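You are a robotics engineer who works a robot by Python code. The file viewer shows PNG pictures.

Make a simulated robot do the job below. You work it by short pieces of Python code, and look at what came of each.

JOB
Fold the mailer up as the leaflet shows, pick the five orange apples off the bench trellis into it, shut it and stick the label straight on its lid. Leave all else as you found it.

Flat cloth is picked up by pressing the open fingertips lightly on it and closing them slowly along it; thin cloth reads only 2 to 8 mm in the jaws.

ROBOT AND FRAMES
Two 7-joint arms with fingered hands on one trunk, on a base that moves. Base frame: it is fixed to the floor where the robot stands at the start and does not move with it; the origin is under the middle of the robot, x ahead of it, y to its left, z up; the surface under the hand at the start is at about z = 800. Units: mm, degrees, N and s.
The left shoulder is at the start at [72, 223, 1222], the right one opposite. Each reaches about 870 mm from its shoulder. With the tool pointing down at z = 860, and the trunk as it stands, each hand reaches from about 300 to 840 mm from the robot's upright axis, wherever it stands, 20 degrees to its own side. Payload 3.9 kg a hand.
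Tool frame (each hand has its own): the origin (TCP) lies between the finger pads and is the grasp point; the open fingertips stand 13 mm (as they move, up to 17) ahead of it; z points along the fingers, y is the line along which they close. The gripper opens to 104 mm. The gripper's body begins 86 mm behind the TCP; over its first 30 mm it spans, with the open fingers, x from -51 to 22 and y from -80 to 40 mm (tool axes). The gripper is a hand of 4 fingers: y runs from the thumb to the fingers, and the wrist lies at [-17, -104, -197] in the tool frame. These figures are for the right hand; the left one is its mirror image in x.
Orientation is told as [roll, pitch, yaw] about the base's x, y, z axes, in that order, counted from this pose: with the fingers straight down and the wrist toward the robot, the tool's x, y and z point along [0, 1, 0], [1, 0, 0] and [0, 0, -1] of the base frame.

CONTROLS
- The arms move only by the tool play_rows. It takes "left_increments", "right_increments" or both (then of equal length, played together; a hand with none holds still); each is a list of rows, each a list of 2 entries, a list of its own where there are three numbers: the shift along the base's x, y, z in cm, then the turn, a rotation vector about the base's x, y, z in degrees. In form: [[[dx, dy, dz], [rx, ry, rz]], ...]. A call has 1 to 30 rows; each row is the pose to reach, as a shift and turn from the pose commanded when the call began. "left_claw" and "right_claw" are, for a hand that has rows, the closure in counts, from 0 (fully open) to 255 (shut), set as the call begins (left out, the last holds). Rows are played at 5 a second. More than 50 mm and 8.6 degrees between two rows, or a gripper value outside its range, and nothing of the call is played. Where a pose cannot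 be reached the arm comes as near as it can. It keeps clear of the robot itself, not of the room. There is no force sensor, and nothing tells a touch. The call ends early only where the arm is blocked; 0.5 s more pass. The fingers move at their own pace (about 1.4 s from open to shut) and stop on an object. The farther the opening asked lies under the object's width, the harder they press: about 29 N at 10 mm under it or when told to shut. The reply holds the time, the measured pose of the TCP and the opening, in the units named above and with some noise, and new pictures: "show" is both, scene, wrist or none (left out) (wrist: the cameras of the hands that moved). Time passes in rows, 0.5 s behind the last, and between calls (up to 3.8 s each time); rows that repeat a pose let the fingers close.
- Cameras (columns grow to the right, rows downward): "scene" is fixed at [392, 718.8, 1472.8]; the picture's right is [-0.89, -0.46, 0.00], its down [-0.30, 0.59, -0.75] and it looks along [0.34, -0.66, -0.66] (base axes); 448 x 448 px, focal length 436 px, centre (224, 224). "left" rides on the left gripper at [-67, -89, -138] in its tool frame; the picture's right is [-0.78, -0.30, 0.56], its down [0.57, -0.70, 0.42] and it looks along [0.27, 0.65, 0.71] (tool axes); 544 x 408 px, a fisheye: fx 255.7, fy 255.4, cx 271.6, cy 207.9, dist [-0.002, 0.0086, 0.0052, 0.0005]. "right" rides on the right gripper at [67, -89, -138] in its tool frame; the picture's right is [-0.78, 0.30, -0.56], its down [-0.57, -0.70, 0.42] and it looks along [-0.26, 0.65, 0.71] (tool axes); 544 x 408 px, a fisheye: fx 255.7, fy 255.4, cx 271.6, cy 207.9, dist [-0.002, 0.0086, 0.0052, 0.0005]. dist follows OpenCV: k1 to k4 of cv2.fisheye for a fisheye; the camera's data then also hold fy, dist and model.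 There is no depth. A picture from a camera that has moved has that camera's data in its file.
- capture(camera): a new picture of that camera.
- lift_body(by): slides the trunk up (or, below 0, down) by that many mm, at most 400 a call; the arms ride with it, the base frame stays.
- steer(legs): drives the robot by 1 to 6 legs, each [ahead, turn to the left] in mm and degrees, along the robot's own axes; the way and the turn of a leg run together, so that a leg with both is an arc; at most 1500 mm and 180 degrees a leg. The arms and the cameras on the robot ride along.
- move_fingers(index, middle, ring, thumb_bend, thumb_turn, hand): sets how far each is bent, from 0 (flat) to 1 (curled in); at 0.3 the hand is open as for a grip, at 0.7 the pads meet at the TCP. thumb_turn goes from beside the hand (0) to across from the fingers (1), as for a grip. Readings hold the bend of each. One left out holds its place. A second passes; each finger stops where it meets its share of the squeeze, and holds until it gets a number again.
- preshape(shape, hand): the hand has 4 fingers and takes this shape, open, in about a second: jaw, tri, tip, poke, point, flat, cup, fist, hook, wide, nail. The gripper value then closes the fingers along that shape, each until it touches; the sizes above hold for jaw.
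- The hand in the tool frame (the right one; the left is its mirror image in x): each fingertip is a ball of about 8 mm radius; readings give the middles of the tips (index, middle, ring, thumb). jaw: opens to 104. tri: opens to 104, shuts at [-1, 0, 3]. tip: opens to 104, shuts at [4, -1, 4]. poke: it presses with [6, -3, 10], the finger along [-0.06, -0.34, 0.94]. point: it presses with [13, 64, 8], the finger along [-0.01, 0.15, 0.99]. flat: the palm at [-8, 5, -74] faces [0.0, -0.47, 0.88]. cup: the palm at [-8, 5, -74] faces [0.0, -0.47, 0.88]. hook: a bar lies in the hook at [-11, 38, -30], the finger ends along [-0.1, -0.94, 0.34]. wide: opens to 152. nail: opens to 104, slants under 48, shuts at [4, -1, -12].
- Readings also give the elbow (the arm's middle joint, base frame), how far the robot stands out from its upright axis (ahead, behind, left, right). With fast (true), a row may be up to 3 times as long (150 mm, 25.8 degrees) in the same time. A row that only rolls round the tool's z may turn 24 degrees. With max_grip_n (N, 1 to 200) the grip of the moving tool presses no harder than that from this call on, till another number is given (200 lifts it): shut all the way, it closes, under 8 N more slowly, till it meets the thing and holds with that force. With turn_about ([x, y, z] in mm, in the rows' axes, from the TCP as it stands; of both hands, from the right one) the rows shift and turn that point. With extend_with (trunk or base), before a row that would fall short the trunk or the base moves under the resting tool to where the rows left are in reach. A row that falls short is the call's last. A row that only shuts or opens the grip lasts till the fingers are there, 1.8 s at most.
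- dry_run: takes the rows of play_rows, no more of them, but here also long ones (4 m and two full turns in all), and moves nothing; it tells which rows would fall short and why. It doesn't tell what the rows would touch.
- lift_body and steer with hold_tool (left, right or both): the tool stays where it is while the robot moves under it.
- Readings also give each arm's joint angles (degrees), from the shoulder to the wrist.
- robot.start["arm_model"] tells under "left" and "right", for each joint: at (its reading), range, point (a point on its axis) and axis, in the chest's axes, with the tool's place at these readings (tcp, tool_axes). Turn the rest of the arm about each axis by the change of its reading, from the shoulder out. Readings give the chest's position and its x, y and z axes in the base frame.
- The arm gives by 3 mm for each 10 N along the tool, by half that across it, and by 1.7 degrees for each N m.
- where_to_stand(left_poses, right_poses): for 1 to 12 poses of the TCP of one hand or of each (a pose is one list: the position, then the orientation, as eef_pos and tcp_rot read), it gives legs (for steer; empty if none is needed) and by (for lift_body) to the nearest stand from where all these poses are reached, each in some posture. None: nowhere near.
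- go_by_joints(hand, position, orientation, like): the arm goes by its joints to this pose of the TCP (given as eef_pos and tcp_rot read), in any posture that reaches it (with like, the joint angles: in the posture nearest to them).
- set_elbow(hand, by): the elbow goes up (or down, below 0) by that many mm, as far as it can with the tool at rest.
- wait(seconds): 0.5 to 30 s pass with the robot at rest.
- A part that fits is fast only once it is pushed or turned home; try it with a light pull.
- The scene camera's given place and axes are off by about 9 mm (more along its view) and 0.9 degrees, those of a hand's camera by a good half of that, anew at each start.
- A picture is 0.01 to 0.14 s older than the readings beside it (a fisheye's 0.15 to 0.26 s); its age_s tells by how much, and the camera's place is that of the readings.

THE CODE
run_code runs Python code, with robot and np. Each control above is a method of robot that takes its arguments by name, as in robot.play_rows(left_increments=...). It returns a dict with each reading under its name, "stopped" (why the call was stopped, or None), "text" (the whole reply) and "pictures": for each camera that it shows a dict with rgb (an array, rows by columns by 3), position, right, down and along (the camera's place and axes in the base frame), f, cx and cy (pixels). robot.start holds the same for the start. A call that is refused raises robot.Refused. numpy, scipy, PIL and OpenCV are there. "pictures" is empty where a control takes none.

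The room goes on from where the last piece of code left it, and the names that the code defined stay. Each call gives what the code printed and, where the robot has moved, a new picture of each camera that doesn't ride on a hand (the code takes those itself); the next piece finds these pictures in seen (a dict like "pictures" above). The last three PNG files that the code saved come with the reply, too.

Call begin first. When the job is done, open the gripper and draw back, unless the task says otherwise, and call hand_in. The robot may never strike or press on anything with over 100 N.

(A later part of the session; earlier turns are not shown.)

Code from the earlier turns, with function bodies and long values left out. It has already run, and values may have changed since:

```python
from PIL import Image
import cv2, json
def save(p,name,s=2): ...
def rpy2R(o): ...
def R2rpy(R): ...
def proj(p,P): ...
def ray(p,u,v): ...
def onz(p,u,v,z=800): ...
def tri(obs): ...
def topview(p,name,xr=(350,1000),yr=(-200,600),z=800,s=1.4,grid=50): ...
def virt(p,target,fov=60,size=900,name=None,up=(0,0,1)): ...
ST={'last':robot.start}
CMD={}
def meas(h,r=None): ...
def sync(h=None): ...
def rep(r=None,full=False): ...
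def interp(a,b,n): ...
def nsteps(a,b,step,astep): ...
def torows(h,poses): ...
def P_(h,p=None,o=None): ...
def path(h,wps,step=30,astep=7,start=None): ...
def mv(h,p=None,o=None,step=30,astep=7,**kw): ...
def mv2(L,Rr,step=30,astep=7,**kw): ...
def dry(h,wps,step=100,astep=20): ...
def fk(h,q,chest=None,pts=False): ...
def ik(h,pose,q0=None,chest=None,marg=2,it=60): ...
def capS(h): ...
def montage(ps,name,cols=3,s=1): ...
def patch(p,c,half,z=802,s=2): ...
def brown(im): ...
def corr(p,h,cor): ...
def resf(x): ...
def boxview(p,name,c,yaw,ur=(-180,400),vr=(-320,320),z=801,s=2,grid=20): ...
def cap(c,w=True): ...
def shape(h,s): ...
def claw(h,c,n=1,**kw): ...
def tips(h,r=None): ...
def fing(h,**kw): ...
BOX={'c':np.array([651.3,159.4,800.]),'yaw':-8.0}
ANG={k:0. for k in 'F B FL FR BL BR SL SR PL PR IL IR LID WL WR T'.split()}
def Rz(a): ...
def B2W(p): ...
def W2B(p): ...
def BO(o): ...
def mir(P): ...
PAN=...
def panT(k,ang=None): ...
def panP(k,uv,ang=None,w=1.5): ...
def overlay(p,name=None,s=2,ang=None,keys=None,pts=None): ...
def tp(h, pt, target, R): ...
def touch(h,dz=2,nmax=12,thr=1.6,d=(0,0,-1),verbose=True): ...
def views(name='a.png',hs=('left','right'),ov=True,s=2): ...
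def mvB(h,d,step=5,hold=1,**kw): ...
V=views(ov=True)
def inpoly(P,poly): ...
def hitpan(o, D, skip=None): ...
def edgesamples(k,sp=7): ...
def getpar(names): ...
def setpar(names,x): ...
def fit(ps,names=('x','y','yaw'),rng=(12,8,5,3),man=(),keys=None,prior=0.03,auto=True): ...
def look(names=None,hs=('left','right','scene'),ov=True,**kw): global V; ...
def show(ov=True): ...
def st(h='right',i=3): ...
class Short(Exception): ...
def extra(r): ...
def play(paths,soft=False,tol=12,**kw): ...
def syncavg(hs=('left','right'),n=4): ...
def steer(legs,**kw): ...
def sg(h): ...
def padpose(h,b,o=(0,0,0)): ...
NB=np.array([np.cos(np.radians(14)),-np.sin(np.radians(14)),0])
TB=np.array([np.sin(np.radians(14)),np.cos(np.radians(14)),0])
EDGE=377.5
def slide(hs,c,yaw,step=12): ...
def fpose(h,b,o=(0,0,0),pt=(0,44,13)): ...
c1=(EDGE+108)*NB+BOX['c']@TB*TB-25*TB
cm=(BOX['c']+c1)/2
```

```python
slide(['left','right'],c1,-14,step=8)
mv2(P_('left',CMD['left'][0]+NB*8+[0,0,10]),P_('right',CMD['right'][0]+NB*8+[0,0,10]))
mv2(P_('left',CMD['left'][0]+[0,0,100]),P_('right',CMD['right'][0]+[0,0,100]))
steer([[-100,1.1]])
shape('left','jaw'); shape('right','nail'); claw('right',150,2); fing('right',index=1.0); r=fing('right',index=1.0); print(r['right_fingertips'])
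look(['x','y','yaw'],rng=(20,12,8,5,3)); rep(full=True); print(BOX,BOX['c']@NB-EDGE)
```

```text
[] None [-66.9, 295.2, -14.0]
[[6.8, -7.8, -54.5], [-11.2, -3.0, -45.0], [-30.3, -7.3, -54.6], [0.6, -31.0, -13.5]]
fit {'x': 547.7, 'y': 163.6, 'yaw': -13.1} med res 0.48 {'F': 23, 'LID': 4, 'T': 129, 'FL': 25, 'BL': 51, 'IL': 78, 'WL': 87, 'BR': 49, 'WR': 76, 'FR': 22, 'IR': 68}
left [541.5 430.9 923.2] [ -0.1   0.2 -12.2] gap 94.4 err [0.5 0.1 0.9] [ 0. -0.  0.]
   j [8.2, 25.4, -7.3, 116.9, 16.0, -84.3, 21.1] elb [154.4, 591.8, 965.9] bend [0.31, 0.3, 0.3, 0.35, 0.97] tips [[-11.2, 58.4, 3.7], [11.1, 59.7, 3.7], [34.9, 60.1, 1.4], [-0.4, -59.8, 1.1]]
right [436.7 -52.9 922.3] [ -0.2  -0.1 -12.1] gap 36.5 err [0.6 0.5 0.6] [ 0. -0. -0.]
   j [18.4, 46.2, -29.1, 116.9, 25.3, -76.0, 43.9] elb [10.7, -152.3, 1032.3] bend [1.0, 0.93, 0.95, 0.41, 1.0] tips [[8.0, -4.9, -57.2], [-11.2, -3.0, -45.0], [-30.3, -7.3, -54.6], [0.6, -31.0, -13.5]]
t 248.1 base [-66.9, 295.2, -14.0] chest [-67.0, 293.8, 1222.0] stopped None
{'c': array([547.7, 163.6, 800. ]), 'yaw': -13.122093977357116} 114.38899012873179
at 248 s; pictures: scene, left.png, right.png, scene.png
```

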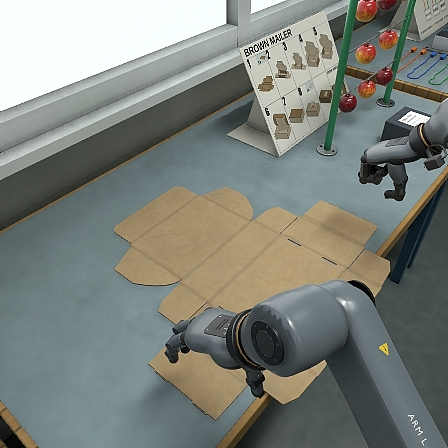

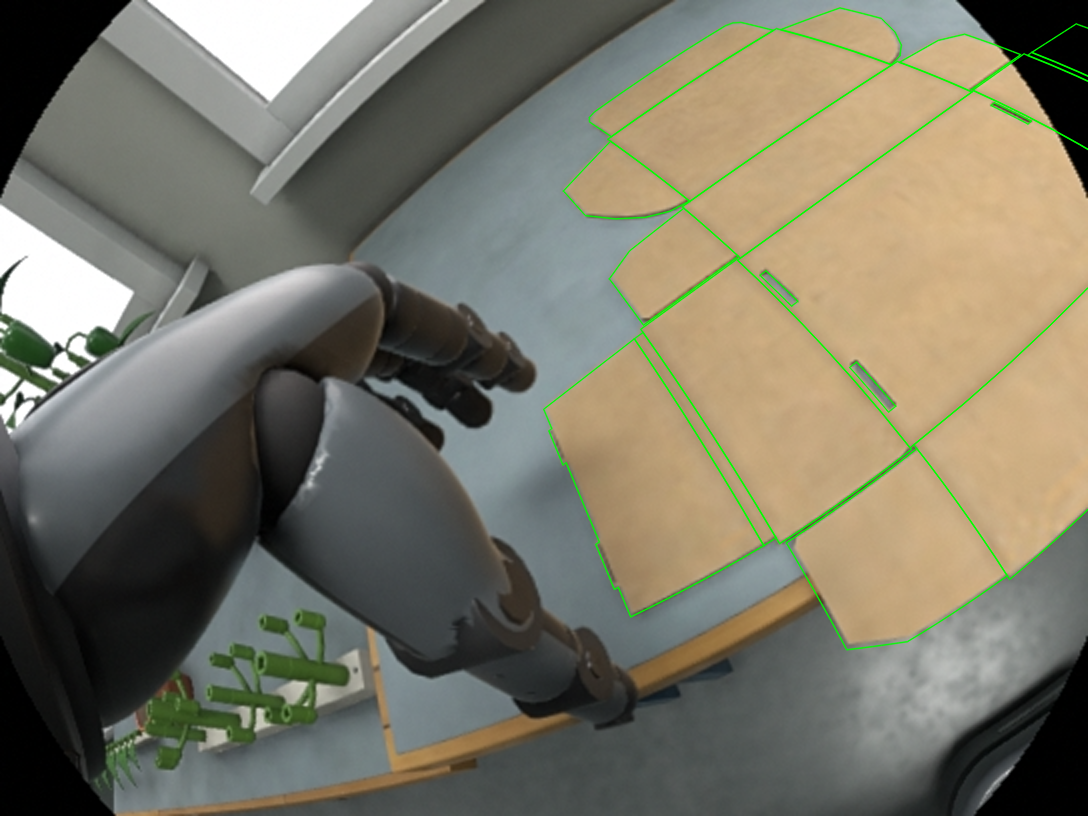

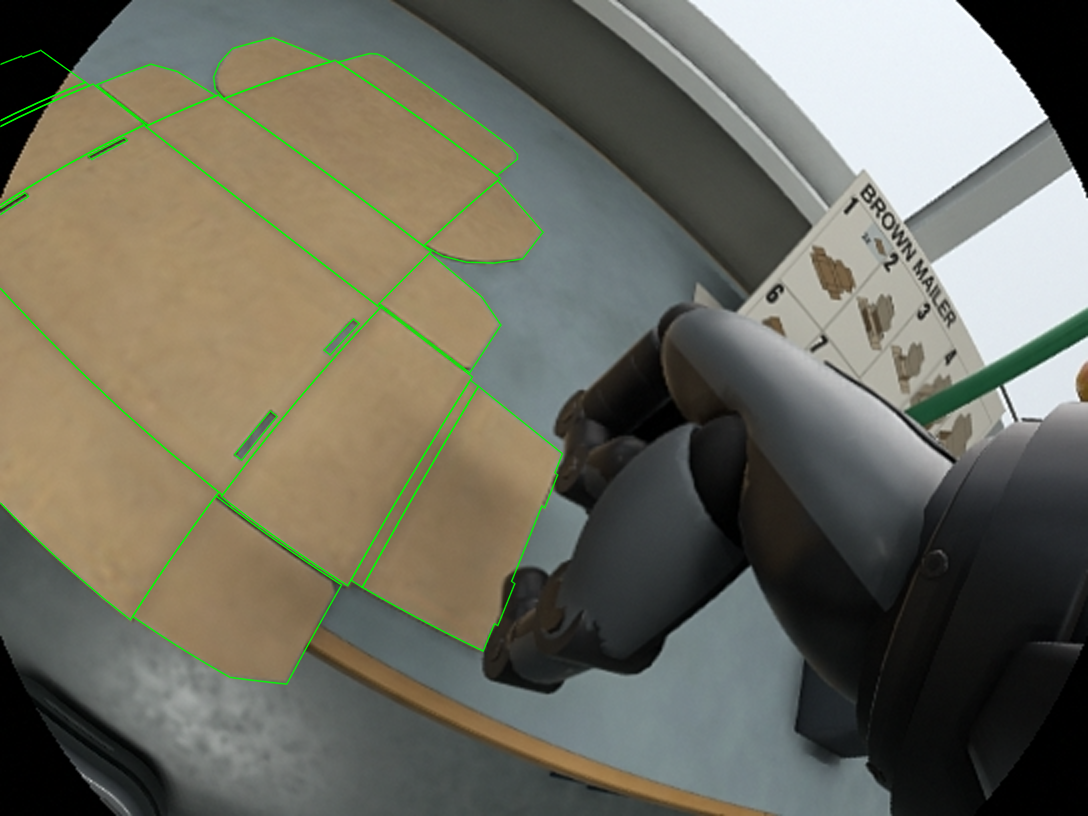

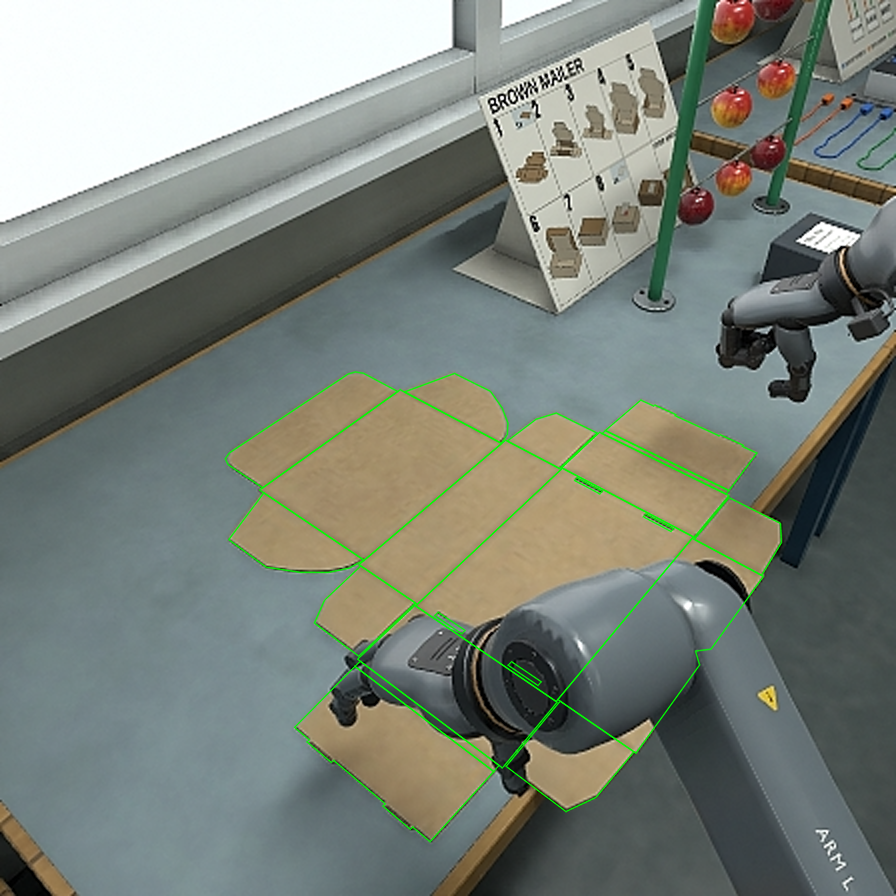

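```python
def seg(a,b,r,name,n=None):
    a=np.array(a,float);b=np.array(b,float); n=n or max(2,int(np.linalg.norm(b-a)/(r*0.7))+1)
    return [(a+(b-a)*i/(n-1),r,name) for i in range(n)]
def fchain(m,t,L=(45,26,20)):
    m=np.array(m,float);t=np.array(t,float);d=t-m;dl=np.hypot(d[1],d[2]); best=None
    for q in np.radians(np.arange(0,125,2)):
        pts=np.cumsum([[L[0],0],[L[1]*np.cos(q),L[1]*np.sin(q)],[L[2]*np.cos(1.7*q),L[2]*np.sin(1.7*q)]],0); e=abs(np.linalg.norm(pts[2])-dl)
        if best is None or e<best[0]: best=(e,pts)
    pts=best[1]; a=np.arctan2(d[2],d[1])-np.arctan2(pts[2,1],pts[2,0]); Q=pts@np.array([[np.cos(a),np.sin(a)],[-np.sin(a),np.cos(a)]])
    return [m,m+[d[0]*0.5,*Q[0]],m+[d[0]*0.8,*Q[1]],t]
def handmodel(h,ft=None):
    ft=np.array(ST['last'][h+'_fingertips'] if ft is None else ft,float).copy(); s=-sg(h)
    ft[:,0]*=s; S=[]
    for i,(m,nm) in enumerate(zip([(9,28,-80),(-11,33,-77),(-31,27,-82)],['index','middle','ring'])):
        c=fchain(m,ft[i]); S+=seg(c[0],c[1],10,nm+'1')+seg(c[1],c[2],9,nm+'2')+seg(c[2],c[3],8,nm+'3')[:-1]+[(c[3],8,nm+'tip')]
    for x in (-30,-11,8): S+=seg((x,22,-88),(x*0.7-5,-40,-135),17,'palm')
    t=ft[3]
    if t[0]<25:
        f=np.clip((t[1]+60)/60,0,1.6); nail=t[2]<-8 and t[1]<-15
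        mcp=np.array([0,-42+(0 if nail else 14*f),-52]); ip=np.array([0,t[1]-21,t[2]-6]) if nail else mcp+(t-mcp)*0.62+[0,-8*f,0]
        S+=seg((0,-32,-105),mcp,17,'thumb0')+seg(mcp,ip,11,'thumb1')+seg(ip,t,8.5,'thumb2')[:-1]+[(t,8,'thumbtip')]
    else: S+=seg((12,-25,-110),(30,15,-75),16,'thumb0')+seg((30,15,-75),t,10,'thumb1')
    S+=seg((-17,-55,-135),(-17,-75,-160),36,'flange')+seg((-17,-95,-185),(-17,-130,-232),48,'wrist')+seg((67,-89,-138),(70,-98,-150),20,'cam')+seg((60,-95,-150),(10,-85,-170),10,'cam')
    P=np.array([x[0] for x in S]);P[:,0]*=s
    return P,np.array([x[1] for x in S]),[x[2] for x in S]
def body(h,pose,hm=None,q=None):
    P,r,n=hm or handmodel(h); W=P@pose[1].T+pose[0]
    if q is not None:
        _,_,J,A=fk(h,q,None,True); S=seg(J[3],J[5],46,'fore')+seg(J[1],J[3],50,'upper')
        W=np.vstack([W,[x[0] for x in S]]); r=np.r_[r,[x[1] for x in S]]; n=n+[x[2] for x in S]
    return W,r,n
def pandist(k,W,ang=None):
    R,t=panT(k,ang); L=(W2B(W)-t)@R; poly=np.array(PAN[k][3],float); d=np.full(len(L),np.inf)
    for i in range(len(poly)):
        a,b=poly[i],poly[(i+1)%len(poly)]; s=np.clip((L[:,:2]-a)@(b-a)/((b-a)@(b-a)),0,1); d=np.minimum(d,np.linalg.norm(L[:,:2]-a-s[:,None]*(b-a),axis=1))
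    d[inpoly(L[:,:2],poly)]=0
    return np.hypot(d,L[:,2]-1.5)-1.5
OBST=[]  # (a,b,r,name)
OBST.append((np.array([608,-366,800.]),np.array([608,-366,1200.]),12,'post'))
OBST.append((np.array([720,-280,800.]),np.array([882,-321,1058.]),5,'leaf'))
OBST.append((np.array([720,-280,800.]),np.array([905,-320,800.]),5,'leaf'))
def check(h,poses,angs=None,thr=8,other=True,hm=None,every=1,ign=(),opose=None):
    hm=hm or handmodel(h); q=np.array(ST['last'][h+'_joint angles']); o='left' if h=='right' else 'right'
    Wo,ro,no=body(o,opose or CMD[o],None,ST['last'][o+'_joint angles'] if opose is None else ik(o,opose)[0]); worst={}
    def upd(key,d,i):
        if d<worst.get(key,(1e9,))[0]: worst[key]=(round(float(d),1),i)
    for i,ps in enumerate(poses):
        q,e=ik(h,ps,q)
        if e>2: upd('IK',-e,i)
        if i%every and i!=len(poses)-1: continue
        W,r,n=body(h,ps,hm,q)
        for k in PAN:
            d=pandist(k,W,angs[i] if angs else None)-r
            for j in np.where(d<thr)[0]:
                if n[j] not in ign: upd(k+'/'+n[j],d[j],i)
        dt=np.hypot(np.maximum(W[:,2]-800,0),np.maximum(EDGE-W@NB,0))-r
        for j in np.where(dt<thr)[0]: upd('table/'+n[j],dt[j],i)
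        for a,b,rr,nm in OBST:
            s=np.clip((W-a)@(b-a)/((b-a)@(b-a)),0,1); d=np.linalg.norm(W-a-s[:,None]*(b-a),axis=1)-r-rr
            j=d.argmin()
            if d[j]<25: upd(nm+'/'+n[j],d[j],i)
        if other:
            D=np.linalg.norm(W[:,None]-Wo[None],axis=2)-r[:,None]-ro[None]; a,b=np.unravel_index(D.argmin(),D.shape)
            if D[a,b]<40: upd('other:'+no[b]+'/'+n[a],D[a,b],i)
    print('check',h,len(poses),worst,'q',np.round(q))
def drawhand(im,p,h,s=2):
    W,r,n=body(h,meas(h),None,ST['last'][h+'_joint angles'])
    for w,rr in zip(W,r):
        uv=proj(p,w)[0]; d=np.linalg.norm(w-p['position'])
        if np.isfinite(uv).all() and d>rr*1.5: cv2.circle(im,(int(uv[0]*s),int(uv[1]*s)),int(p['f']*rr/d*s),(255,255,0),1)
    return im
claw('left',100,2)
w=path('left',[P_('left',B2W([20,70,100]),BO([0,0,-75])),P_('left',B2W([20,70,22]),BO([0,0,-75]))]); check('left',w)
play({'left':w}); mv('left',B2W([20,70,10.5]),step=4); rep()
TH=np.array([0.5,-30.5,-13.3])
def frontarc(th,v=-35,rad=68,pitch=None):
    t=np.radians(th); b=np.array([-81.5-rad*np.cos(t)-9.5*np.sin(t),v,1.5+rad*np.sin(t)-9.5*np.cos(t)])
    return tp('right',TH,B2W(b),BO([0,np.interp(th,[0,90],[-20,0]) if pitch is None else pitch,0]))
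R=BO([0,-20,0])
w=path('right',[tp('right',TH,B2W([-190,-35,80]),R),tp('right',TH,B2W([-180,-35,-11]),R),tp('right',TH,B2W([-150,-35,-11]),R)],step=20); check('right',w)
ths=list(range(0,131,10)); check('right',[frontarc(t) for t in ths],[{**ANG,'F':t} for t in ths])
p=cap('scene'); im=overlay(p); drawhand(im,p,'left'); drawhand(im,p,'right'); Image.fromarray(im).save('a.png')
```

```text
check left 14 {'base/middletip': (7.0, 13), 'base/thumbtip': (7.8, 13)} q [ 41.  20. -25.  67.  63. -72. -52.]
left [582.7 227.7 815.1] [  0.1  -0.3 -88.1] gap 64.1 err [-0.4  0.5  4.6] [-0.3 -0.1  0. ]
right [437.  -52.9 922.8] [ -0.2  -0.2 -12.1] gap 36.5 err [0.9 0.5 1.1] [-0.  -0.1  0. ]
t 256.5 base [-66.9, 295.2, -14.0] chest [-68.9, 294.8, 1222.5] stopped None
check right 19 {'F/middle2': (5.8, 18), 'F/middle3': (6.8, 18), 'F/thumb2': (2.2, 18), 'F/thumbtip': (2.2, 18), 'F/thumb0': (6.6, 18), 'F/thumb1': (1.1, 18)} q [ 13.  25. -61.  98. -34. -62.  81.]
check right 14 {'F/thumb1': (0.0, 0), 'F/thumb2': (-0.0, 0), 'F/thumbtip': (-0.0, 0), 'F/thumb0': (7.8, 2), 'other:index1/index1': (35.9, 13)} q [ 31.  13. -44.  87.   2. -75.  52.]
at 257 s; pictures: scene, a.png
```

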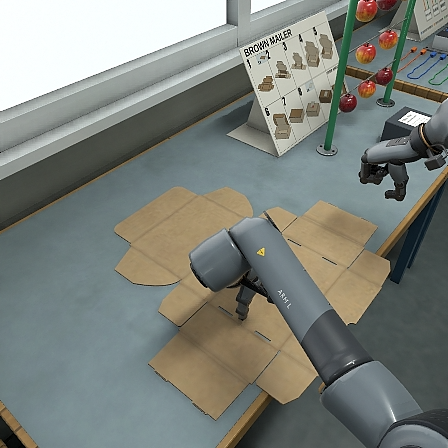

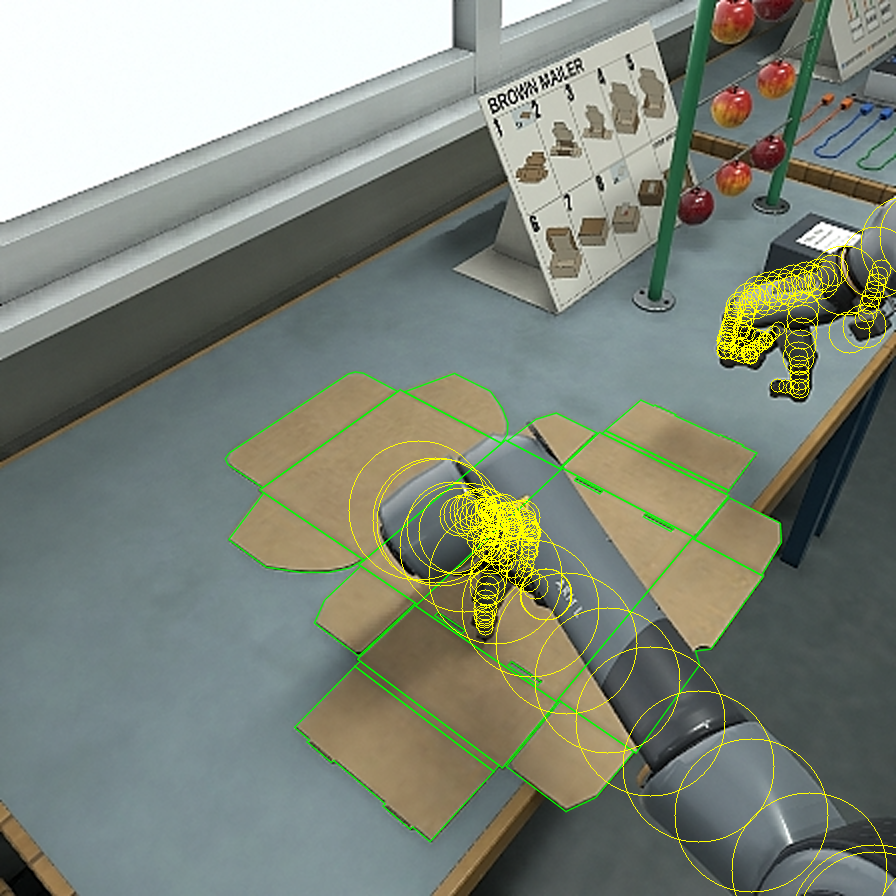

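```python
play({'right':w})
play({'right':[frontarc(t) for t in range(0,31,5)]}); st()
play({'right':[frontarc(t) for t in range(35,61,5)]}); st()
ANG['F']=60
look(['x','y','yaw','F'],rng=(12,8,5,3))
for h in ['left','right']:
    _,_,J,A=fk(h,ST['last'][h+'_joint angles'],None,True); print(h,J[5],A[5],proj(V['scene'],[J[5],J[5]+70*A[5],J[5]-70*A[5]])*2)
```

```text
cmd [-112.4  -35.5   21.4] err [-0.2 -0.1 -1.9] tipB [-146.4  -35.3   23.2] [0.3, -32.0, -11.6] [-0.3, -13.7, -13.0]
cmd [-91.9 -35.5  46. ] err [-0.2 -1.1 -0.1] tipB [-125.3  -37.4   54.1] [-0.7, -31.9, -12.2] [0.1, -7.0, -13.1]
fit {'x': 550.0, 'y': 160.0, 'yaw': -12.1, 'F': 51.6} med res 0.51 {'LID': 3, 'T': 78, 'BL': 32, 'WL': 57, 'BR': 24, 'IR': 67, 'FL': 3, 'IL': 66, 'FR': 12, 'WR': 35}
left [ 595.8  331.9 1015.1] [-0.6 -0.7  0.5] [[436.5 515.6]
 [516.  460.5]
 [358.3 569.7]]
right [ 321.8  162.4 1028.5] [ 0.5 -0.6  0.6] [[871.2 473.3]
 [845.4 382.7]
 [898.  567. ]]
at 265 s; pictures: scene, left.png, right.png, scene.png
```

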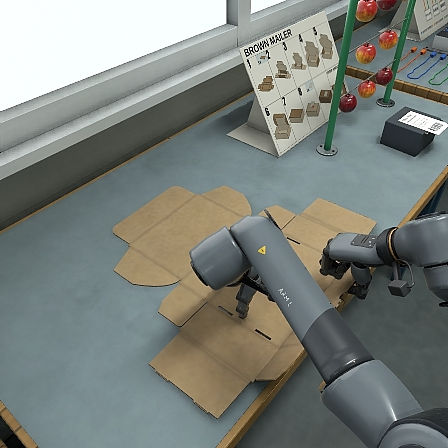

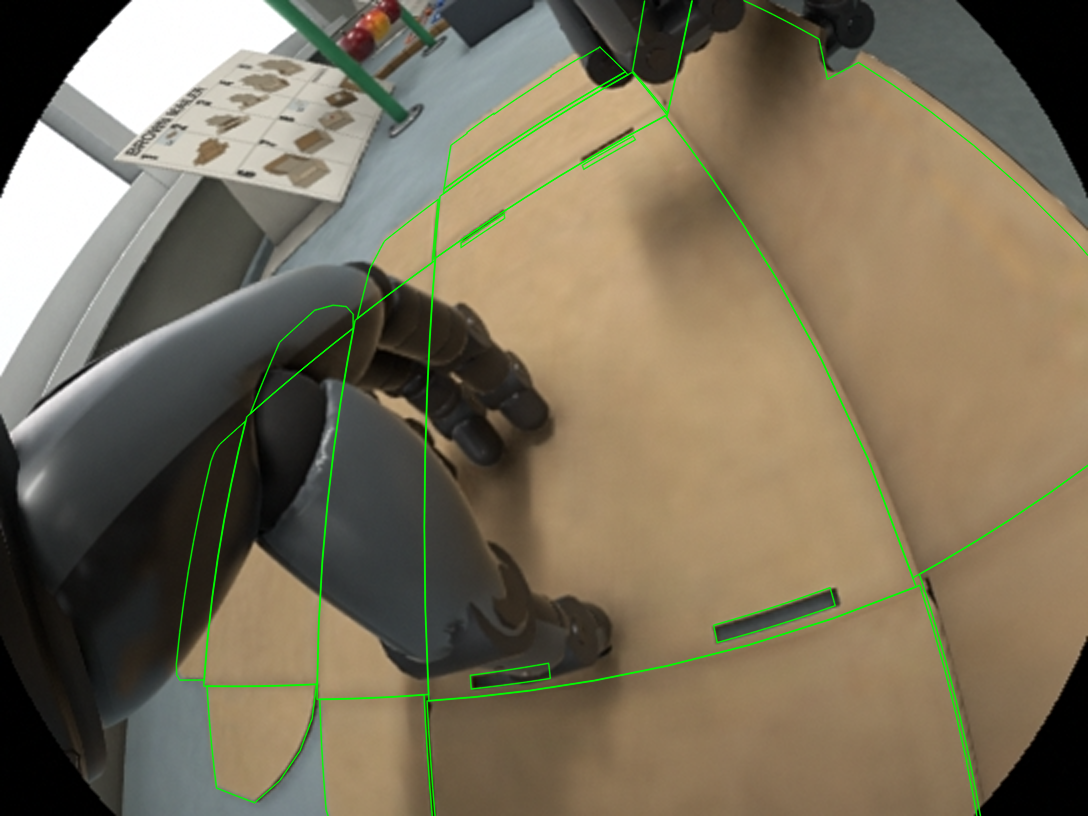

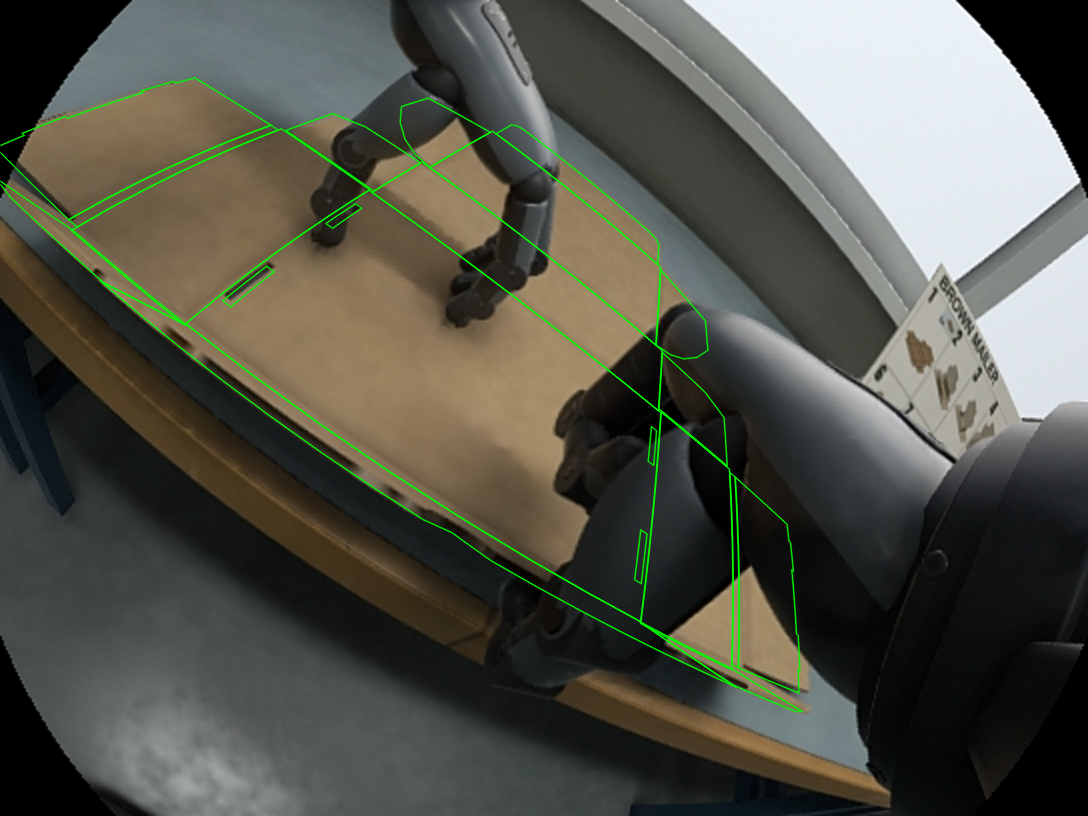

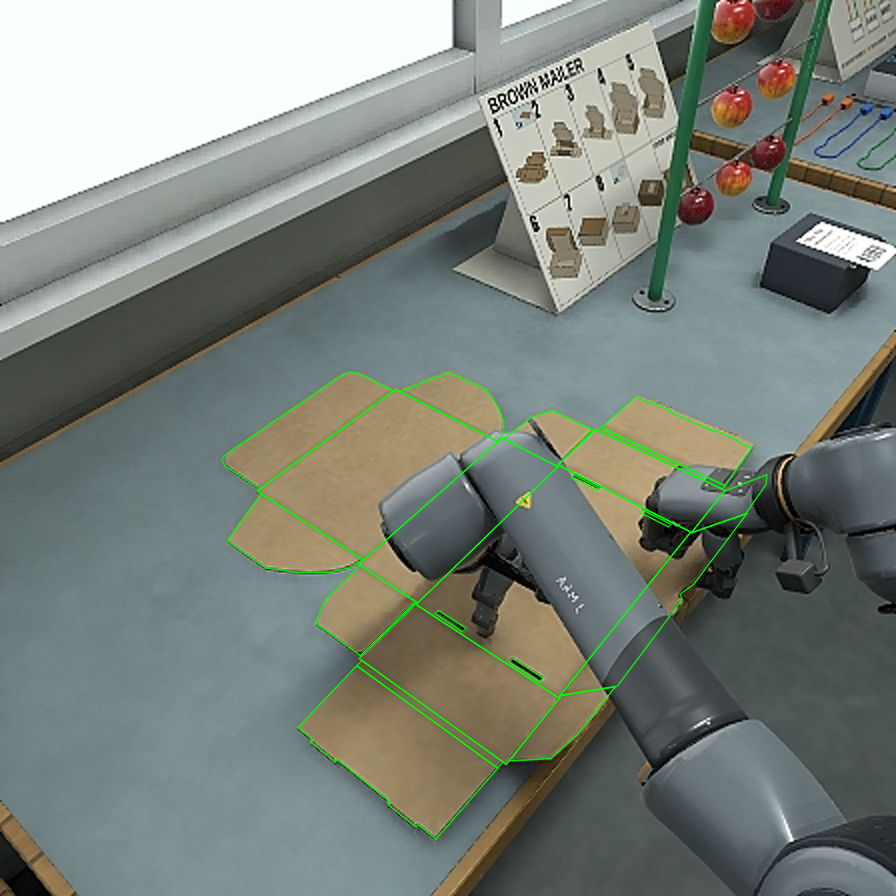

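```python
def body(h,pose,hm=None,q=None):
    P,r,n=hm or handmodel(h); W=P@pose[1].T+pose[0]
    if q is not None:
        _,_,J,A=fk(h,q,None,True); e=J[5]+70*sg(h)*A[5]; S=seg(J[3],e,42,'fore')+seg(J[1],J[3],50,'upper')+seg(J[5],e,42,'wrist')
        W=np.vstack([W,[x[0] for x in S]]); r=np.r_[r,[x[1] for x in S]]; n=n+[x[2] for x in S]
    return W,r,n
play({'right':[frontarc(t) for t in range(65,96,5)]}); st()
ANG['F']=90
look(['x','y','yaw','F'],rng=(12,8,5,3)); im1=overlay(V['right'],s=1.5)
play({'right':[frontarc(t) for t in range(90,29,-10)]}); st()
ANG['F']=60
look(['x','y','yaw','F'],rng=(20,12,8,5,3))
```

```text
cmd [-54.5 -35.5  56.8] err [0.5 0.2 2.1] tipB [-84.8 -35.2  71. ] [0.1, -30.7, -12.2] [0.0, -0.2, -12.1]
fit {'x': 562.6, 'y': 153.8, 'yaw': -6.8, 'F': 79.7} med res 0.49 {'F': 23, 'T': 90, 'FL': 2, 'BL': 31, 'WL': 42, 'FR': 5, 'BR': 22, 'IR': 55, 'LID': 2, 'IL': 62, 'WR': 42, 'base': 10, 'SL': 11}
cmd [-112.4  -35.5   21.4] err [ 1.3  0.8 -0.5] tipB [-142.4  -33.3   26.6] [1.4, -29.1, -12.7] [-0.1, -13.3, -6.8]
fit {'x': 568.3, 'y': 151.3, 'yaw': -4.1, 'F': 56.1} med res 0.44 {'F': 10, 'T': 85, 'BL': 30, 'WL': 45, 'FR': 8, 'BR': 22, 'IR': 80, 'LID': 4, 'FL': 5, 'IL': 66, 'WR': 36}
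at 271 s; pictures: scene, left.png, right.png, scene.png
```

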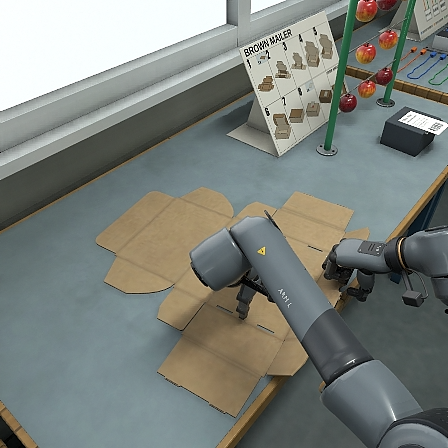

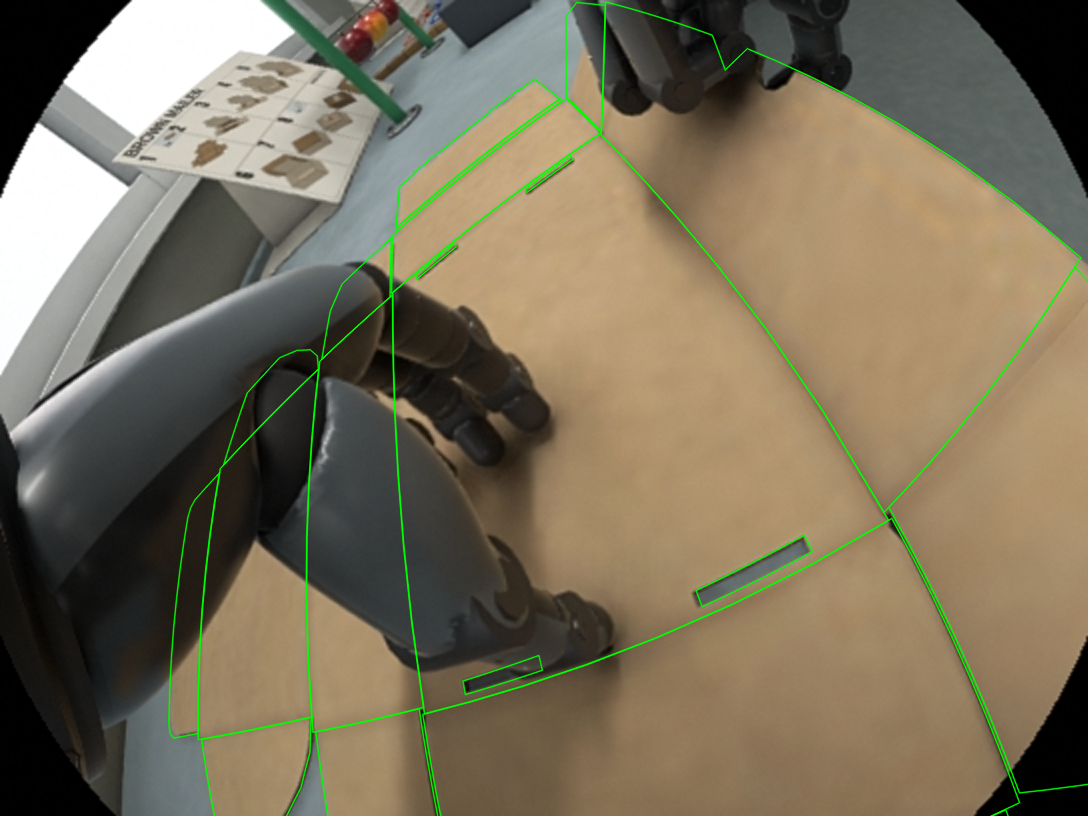

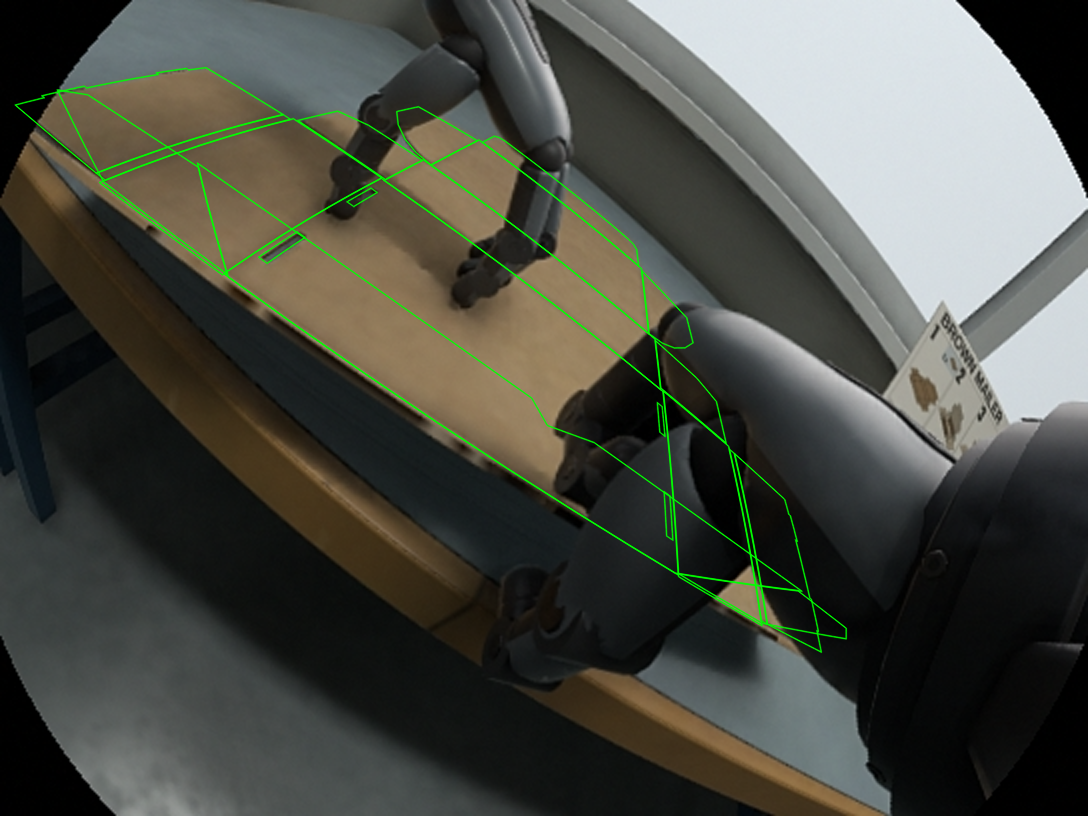

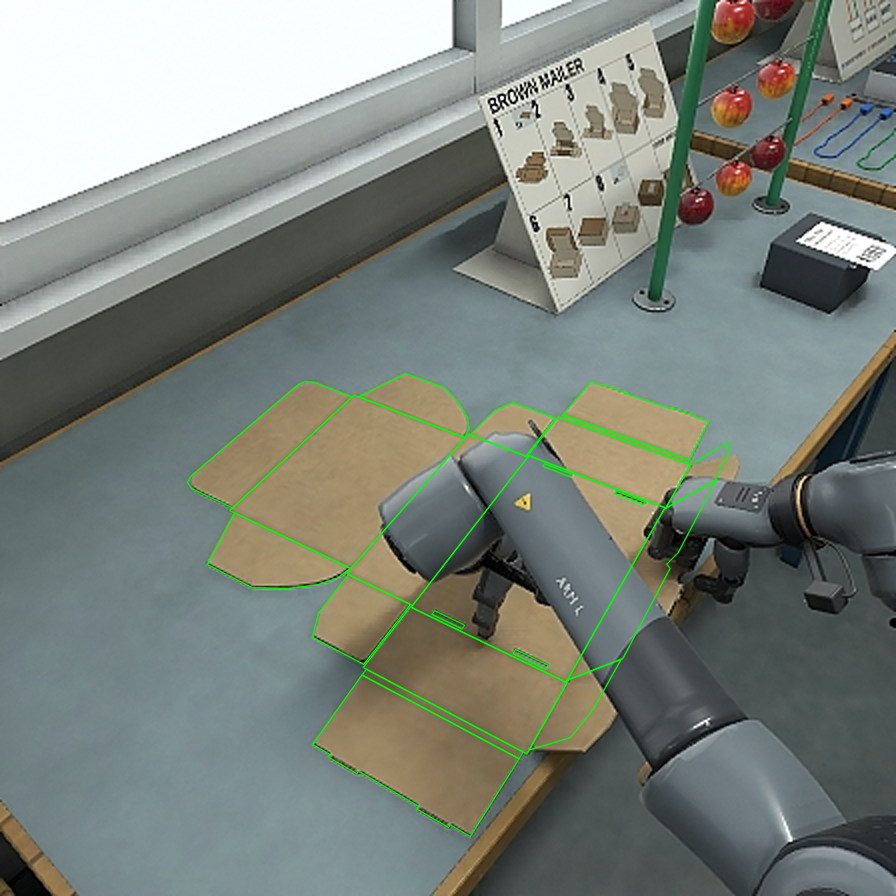

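```python
ANG['F']=38; fit(list(V.values()),['x','y','yaw','F'])
mvB('right',[-15,0,5],step=10); mvB('right',[-20,0,90],step=20)
look(['x','y','yaw','F'],rng=(20,12,8,5,3))
```

```text
fit {'x': 568.6, 'y': 151.2, 'yaw': -4.1, 'F': 39.3} med res 0.43 {'F': 13, 'T': 85, 'BL': 30, 'WL': 45, 'FR': 22, 'BR': 22, 'IR': 80, 'LID': 4, 'FL': 5, 'IL': 66, 'WR': 36}
fit {'x': 568.3, 'y': 151.1, 'yaw': -4.1, 'F': 40.4} med res 0.49 {'F': 36, 'T': 89, 'BL': 30, 'WL': 39, 'FR': 18, 'BR': 22, 'IR': 93, 'LID': 2, 'FL': 8, 'IL': 80, 'WR': 39}
at 274 s; pictures: scene, left.png, right.png, scene.png
```

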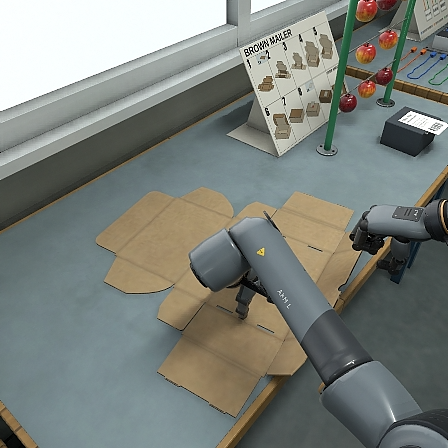

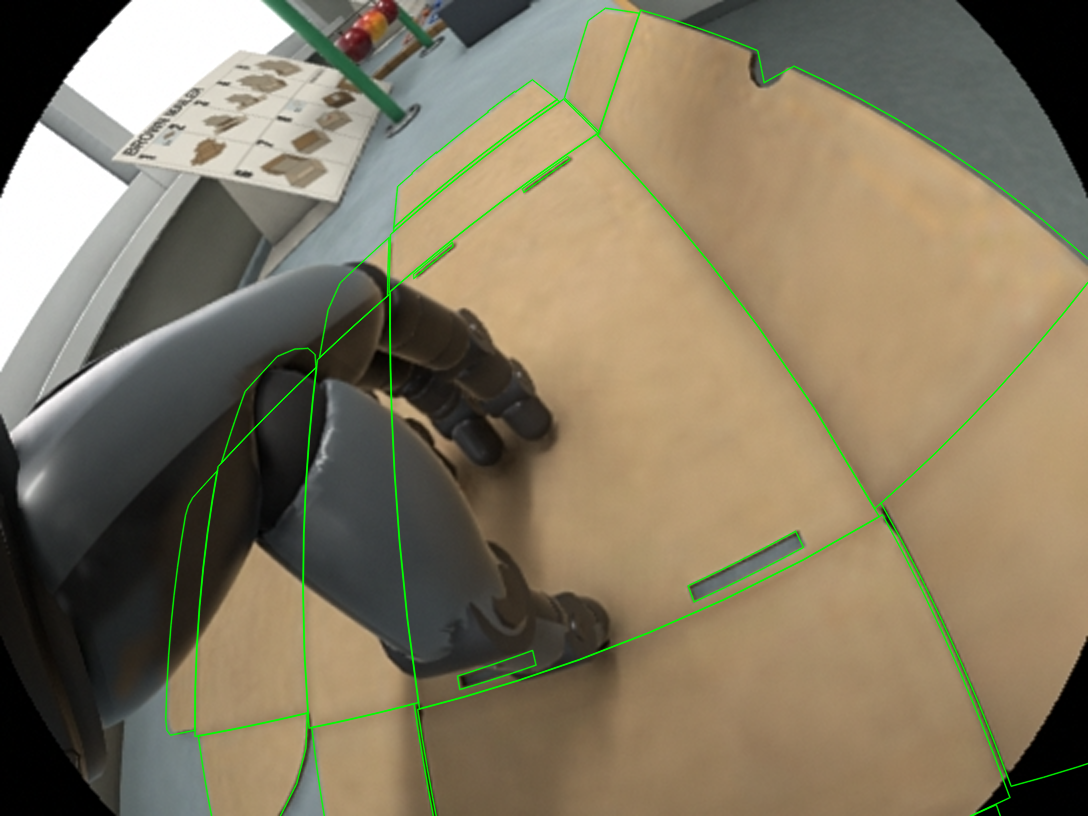

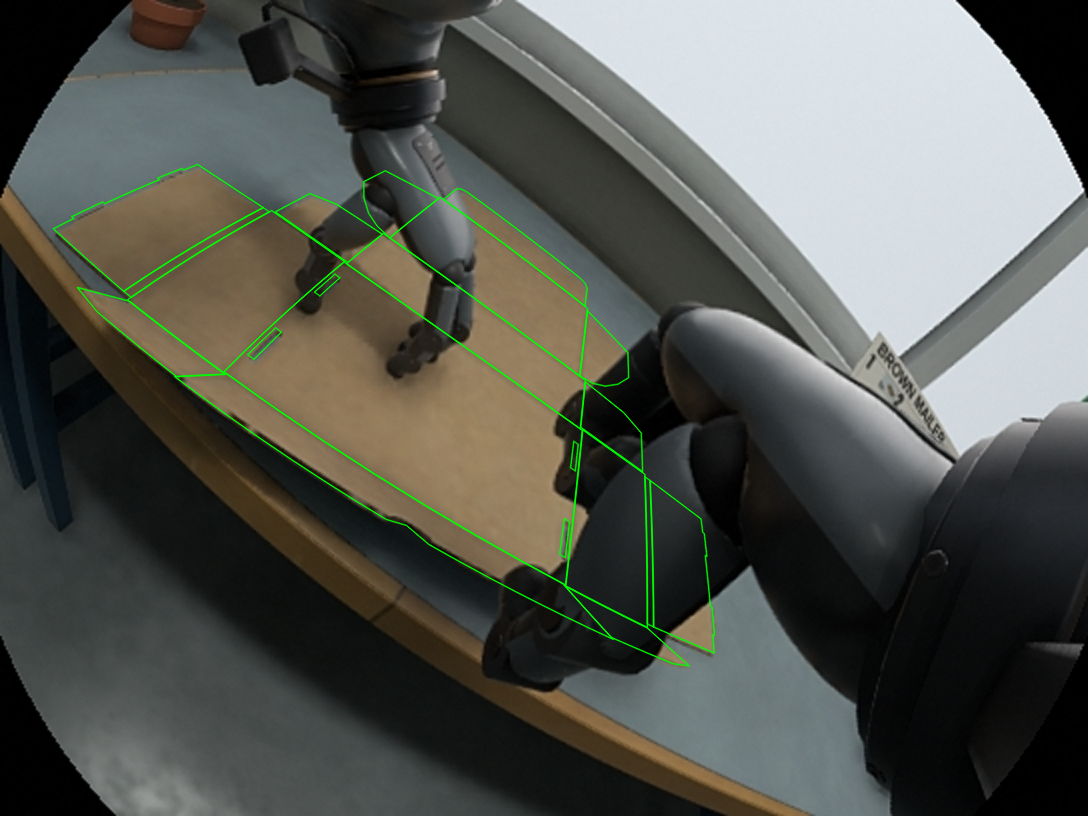

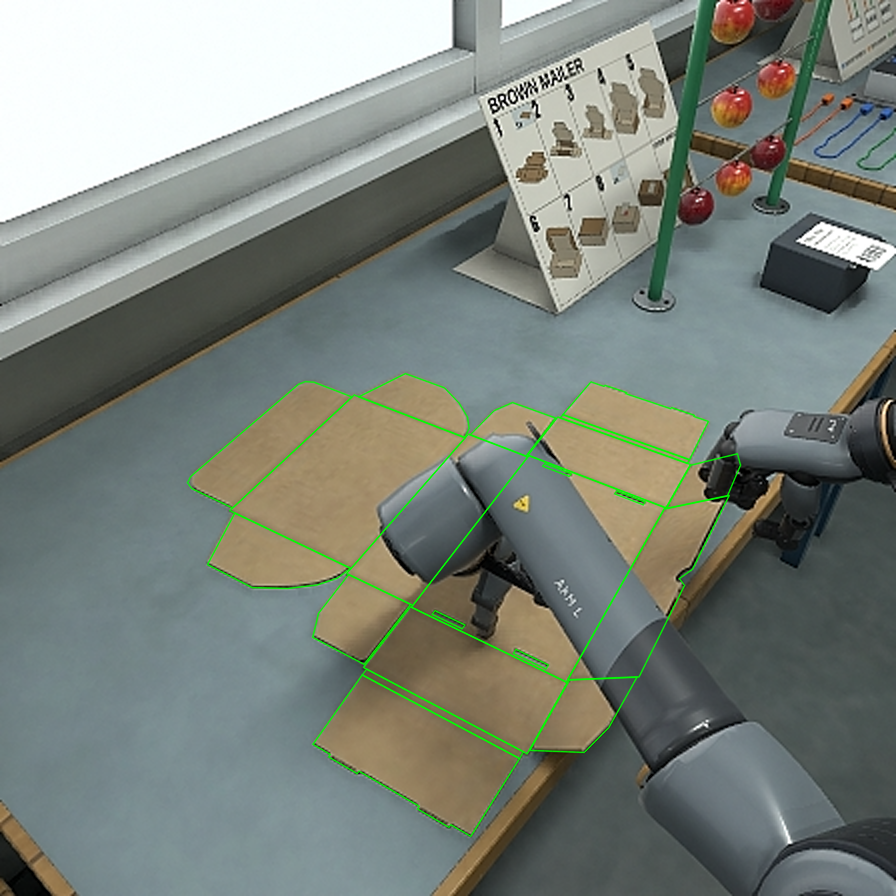

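```python
mvB('left',[0,0,40],step=15); claw('left',30,1)
shape('right','flat'); fing('right',index=0.04,ring=0.04)
steer([[40,0]])
FT_=np.array([-11,104,-18.5])   # middle fingertip centre, right hand flat
def hp(h,pt): return np.array([-sg(h)*pt[0],pt[1],pt[2]],float)
def frontarc2(th,v=0,rad=60,off=11,yaw=0):
    t=np.radians(th); b=np.array([-81.5-rad*np.cos(t)-off*np.sin(t),v,1.5+rad*np.sin(t)-off*np.cos(t)])
    return tp('right',FT_,B2W(b),BO([0,np.interp(th,[40,100,150],[-12,-5,5]),yaw]))
LH=P_('left',B2W([30,0,15]),BO([0,0,-70]))
w=path('left',[P_('left',B2W([30,0,45]),BO([0,0,-70])),LH]); check('left',w)
ths=list(range(30,151,10)); check('right',[frontarc2(t) for t in ths],[{**ANG,'F':max(t,40)} for t in ths],opose=LH)
rep()
```

```text
[] None [-28.9, 283.7, -14.1]
check left 4 {'other:thumb1/cam': (23.4, 2), 'base/index3': (6.3, 3), 'base/indextip': (-0.4, 3), 'base/middle3': (6.2, 3), 'base/middletip': (-0.1, 3), 'base/ringtip': (3.2, 3), 'base/thumb2': (7.5, 3), 'base/thumbtip': (1.0, 3), 'B/ringtip': (3.3, 3), 'table/indextip': (2.6, 3), 'table/middletip': (2.9, 3), 'table/ringtip': (6.2, 3), 'table/thumbtip': (4.0, 3)} q [ 37.  13. -30.  72.  47. -64. -29.]
check right 13 {'F/index2': (7.3, 1), 'F/index3': (7.7, 1), 'F/middle2': (7.4, 1), 'F/middle3': (3.1, 1), 'F/middletip': (1.4, 9), 'other:cam/palm': (35.4, 12)} q [ 17.  20. -53. 111.   0. -83.  51.]
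left [621.2 220.  850.3] [ -0.1  -0.1 -88. ] gap 91.7 err [ 0.  -0.1 -0. ] [-0.  0. -0.]
right [452.7 126.4 916.6] [ -0.1 -13.4  -6.7] gap 37.2 err [ 0.1 -0.  -0.1] [ 0. -0. -0.]
t 280.4 base [-29.0, 283.7, -14.1] chest [-29.1, 283.8, 1222.6] stopped None
at 280 s; pictures: scene
```

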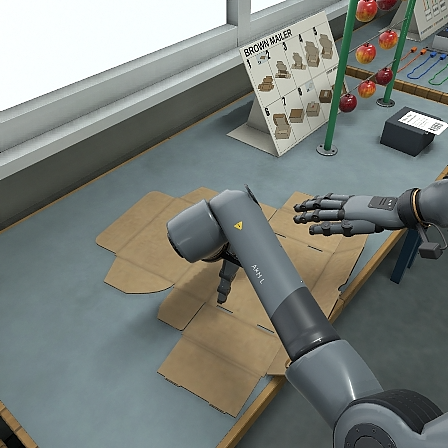

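```python
R=BO([0,-12,0])
wr=path('right',[tp('right',FT_,B2W([-160,0,85]),R),tp('right',FT_,B2W([-160,0,35]),R),frontarc2(30)],step=20); check('right',wr)
r=robot.dry_run(right_increments=torows('right',wr)); print(r['text'])
if r['text'].startswith('every row'):
    play({'right':wr}); play({'left':w}); mv('left',B2W([30,0,7]),step=4); rep(full=True)
    look(['x','y','yaw','F'])
```

```text
check right 14 {} q [ -1.  33. -67. 117. -35. -64.  72.]
every row is in reach
right fingertips at the last pose, as now bent (base frame): [[419.0, 189.0, 819.0], [430.0, 161.0, 821.0], [417.0, 135.0, 821.0], [380.0, 219.0, 838.0]]
left [599.  147.7 814.8] [  0.5  -1.  -74.1] gap 91.2 err [ 0.8 -1.2  7.8] [-0.8 -0.8 -0. ]
   j [37.2, 13.1, -29.9, 71.9, 47.3, -62.9, -29.6] elb [299.7, 463.0, 1010.3] bend [0.34, 0.36, 0.35, 0.33, 0.98] tips [[-12.1, 54.2, 4.4], [10.8, 53.4, 3.8], [33.8, 53.4, 0.8], [-0.5, -55.1, 3.0]]
right [331.8 180.  782.3] [  0.  -12.2  -4.2] gap 37.1 err [-1.   1.2  0. ] [-0.  -0.2 -0.1]
   j [-2.0, 32.7, -66.8, 116.8, -35.6, -64.1, 72.0] elb [-47.4, -78.0, 961.8] bend [0.05, 0.02, 0.04, 0.33, 0.02] tips [[16.7, 91.4, -19.5], [-10.8, 104.0, -18.4], [-38.1, 93.5, -20.1], [43.1, 54.5, -45.5]]
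t 285.6 base [-29.0, 283.8, -14.1] chest [-30.6, 285.3, 1221.0] stopped None
fit {'x': 568.7, 'y': 150.7, 'yaw': -4.0, 'F': 40.7} med res 0.49 {'F': 25, 'LID': 5, 'T': 81, 'WL': 53, 'FR': 24, 'BR': 10, 'IR': 74, 'FL': 7, 'BL': 30, 'IL': 76, 'WR': 45}
at 286 s; pictures: scene, left.png, right.png, scene.png
```

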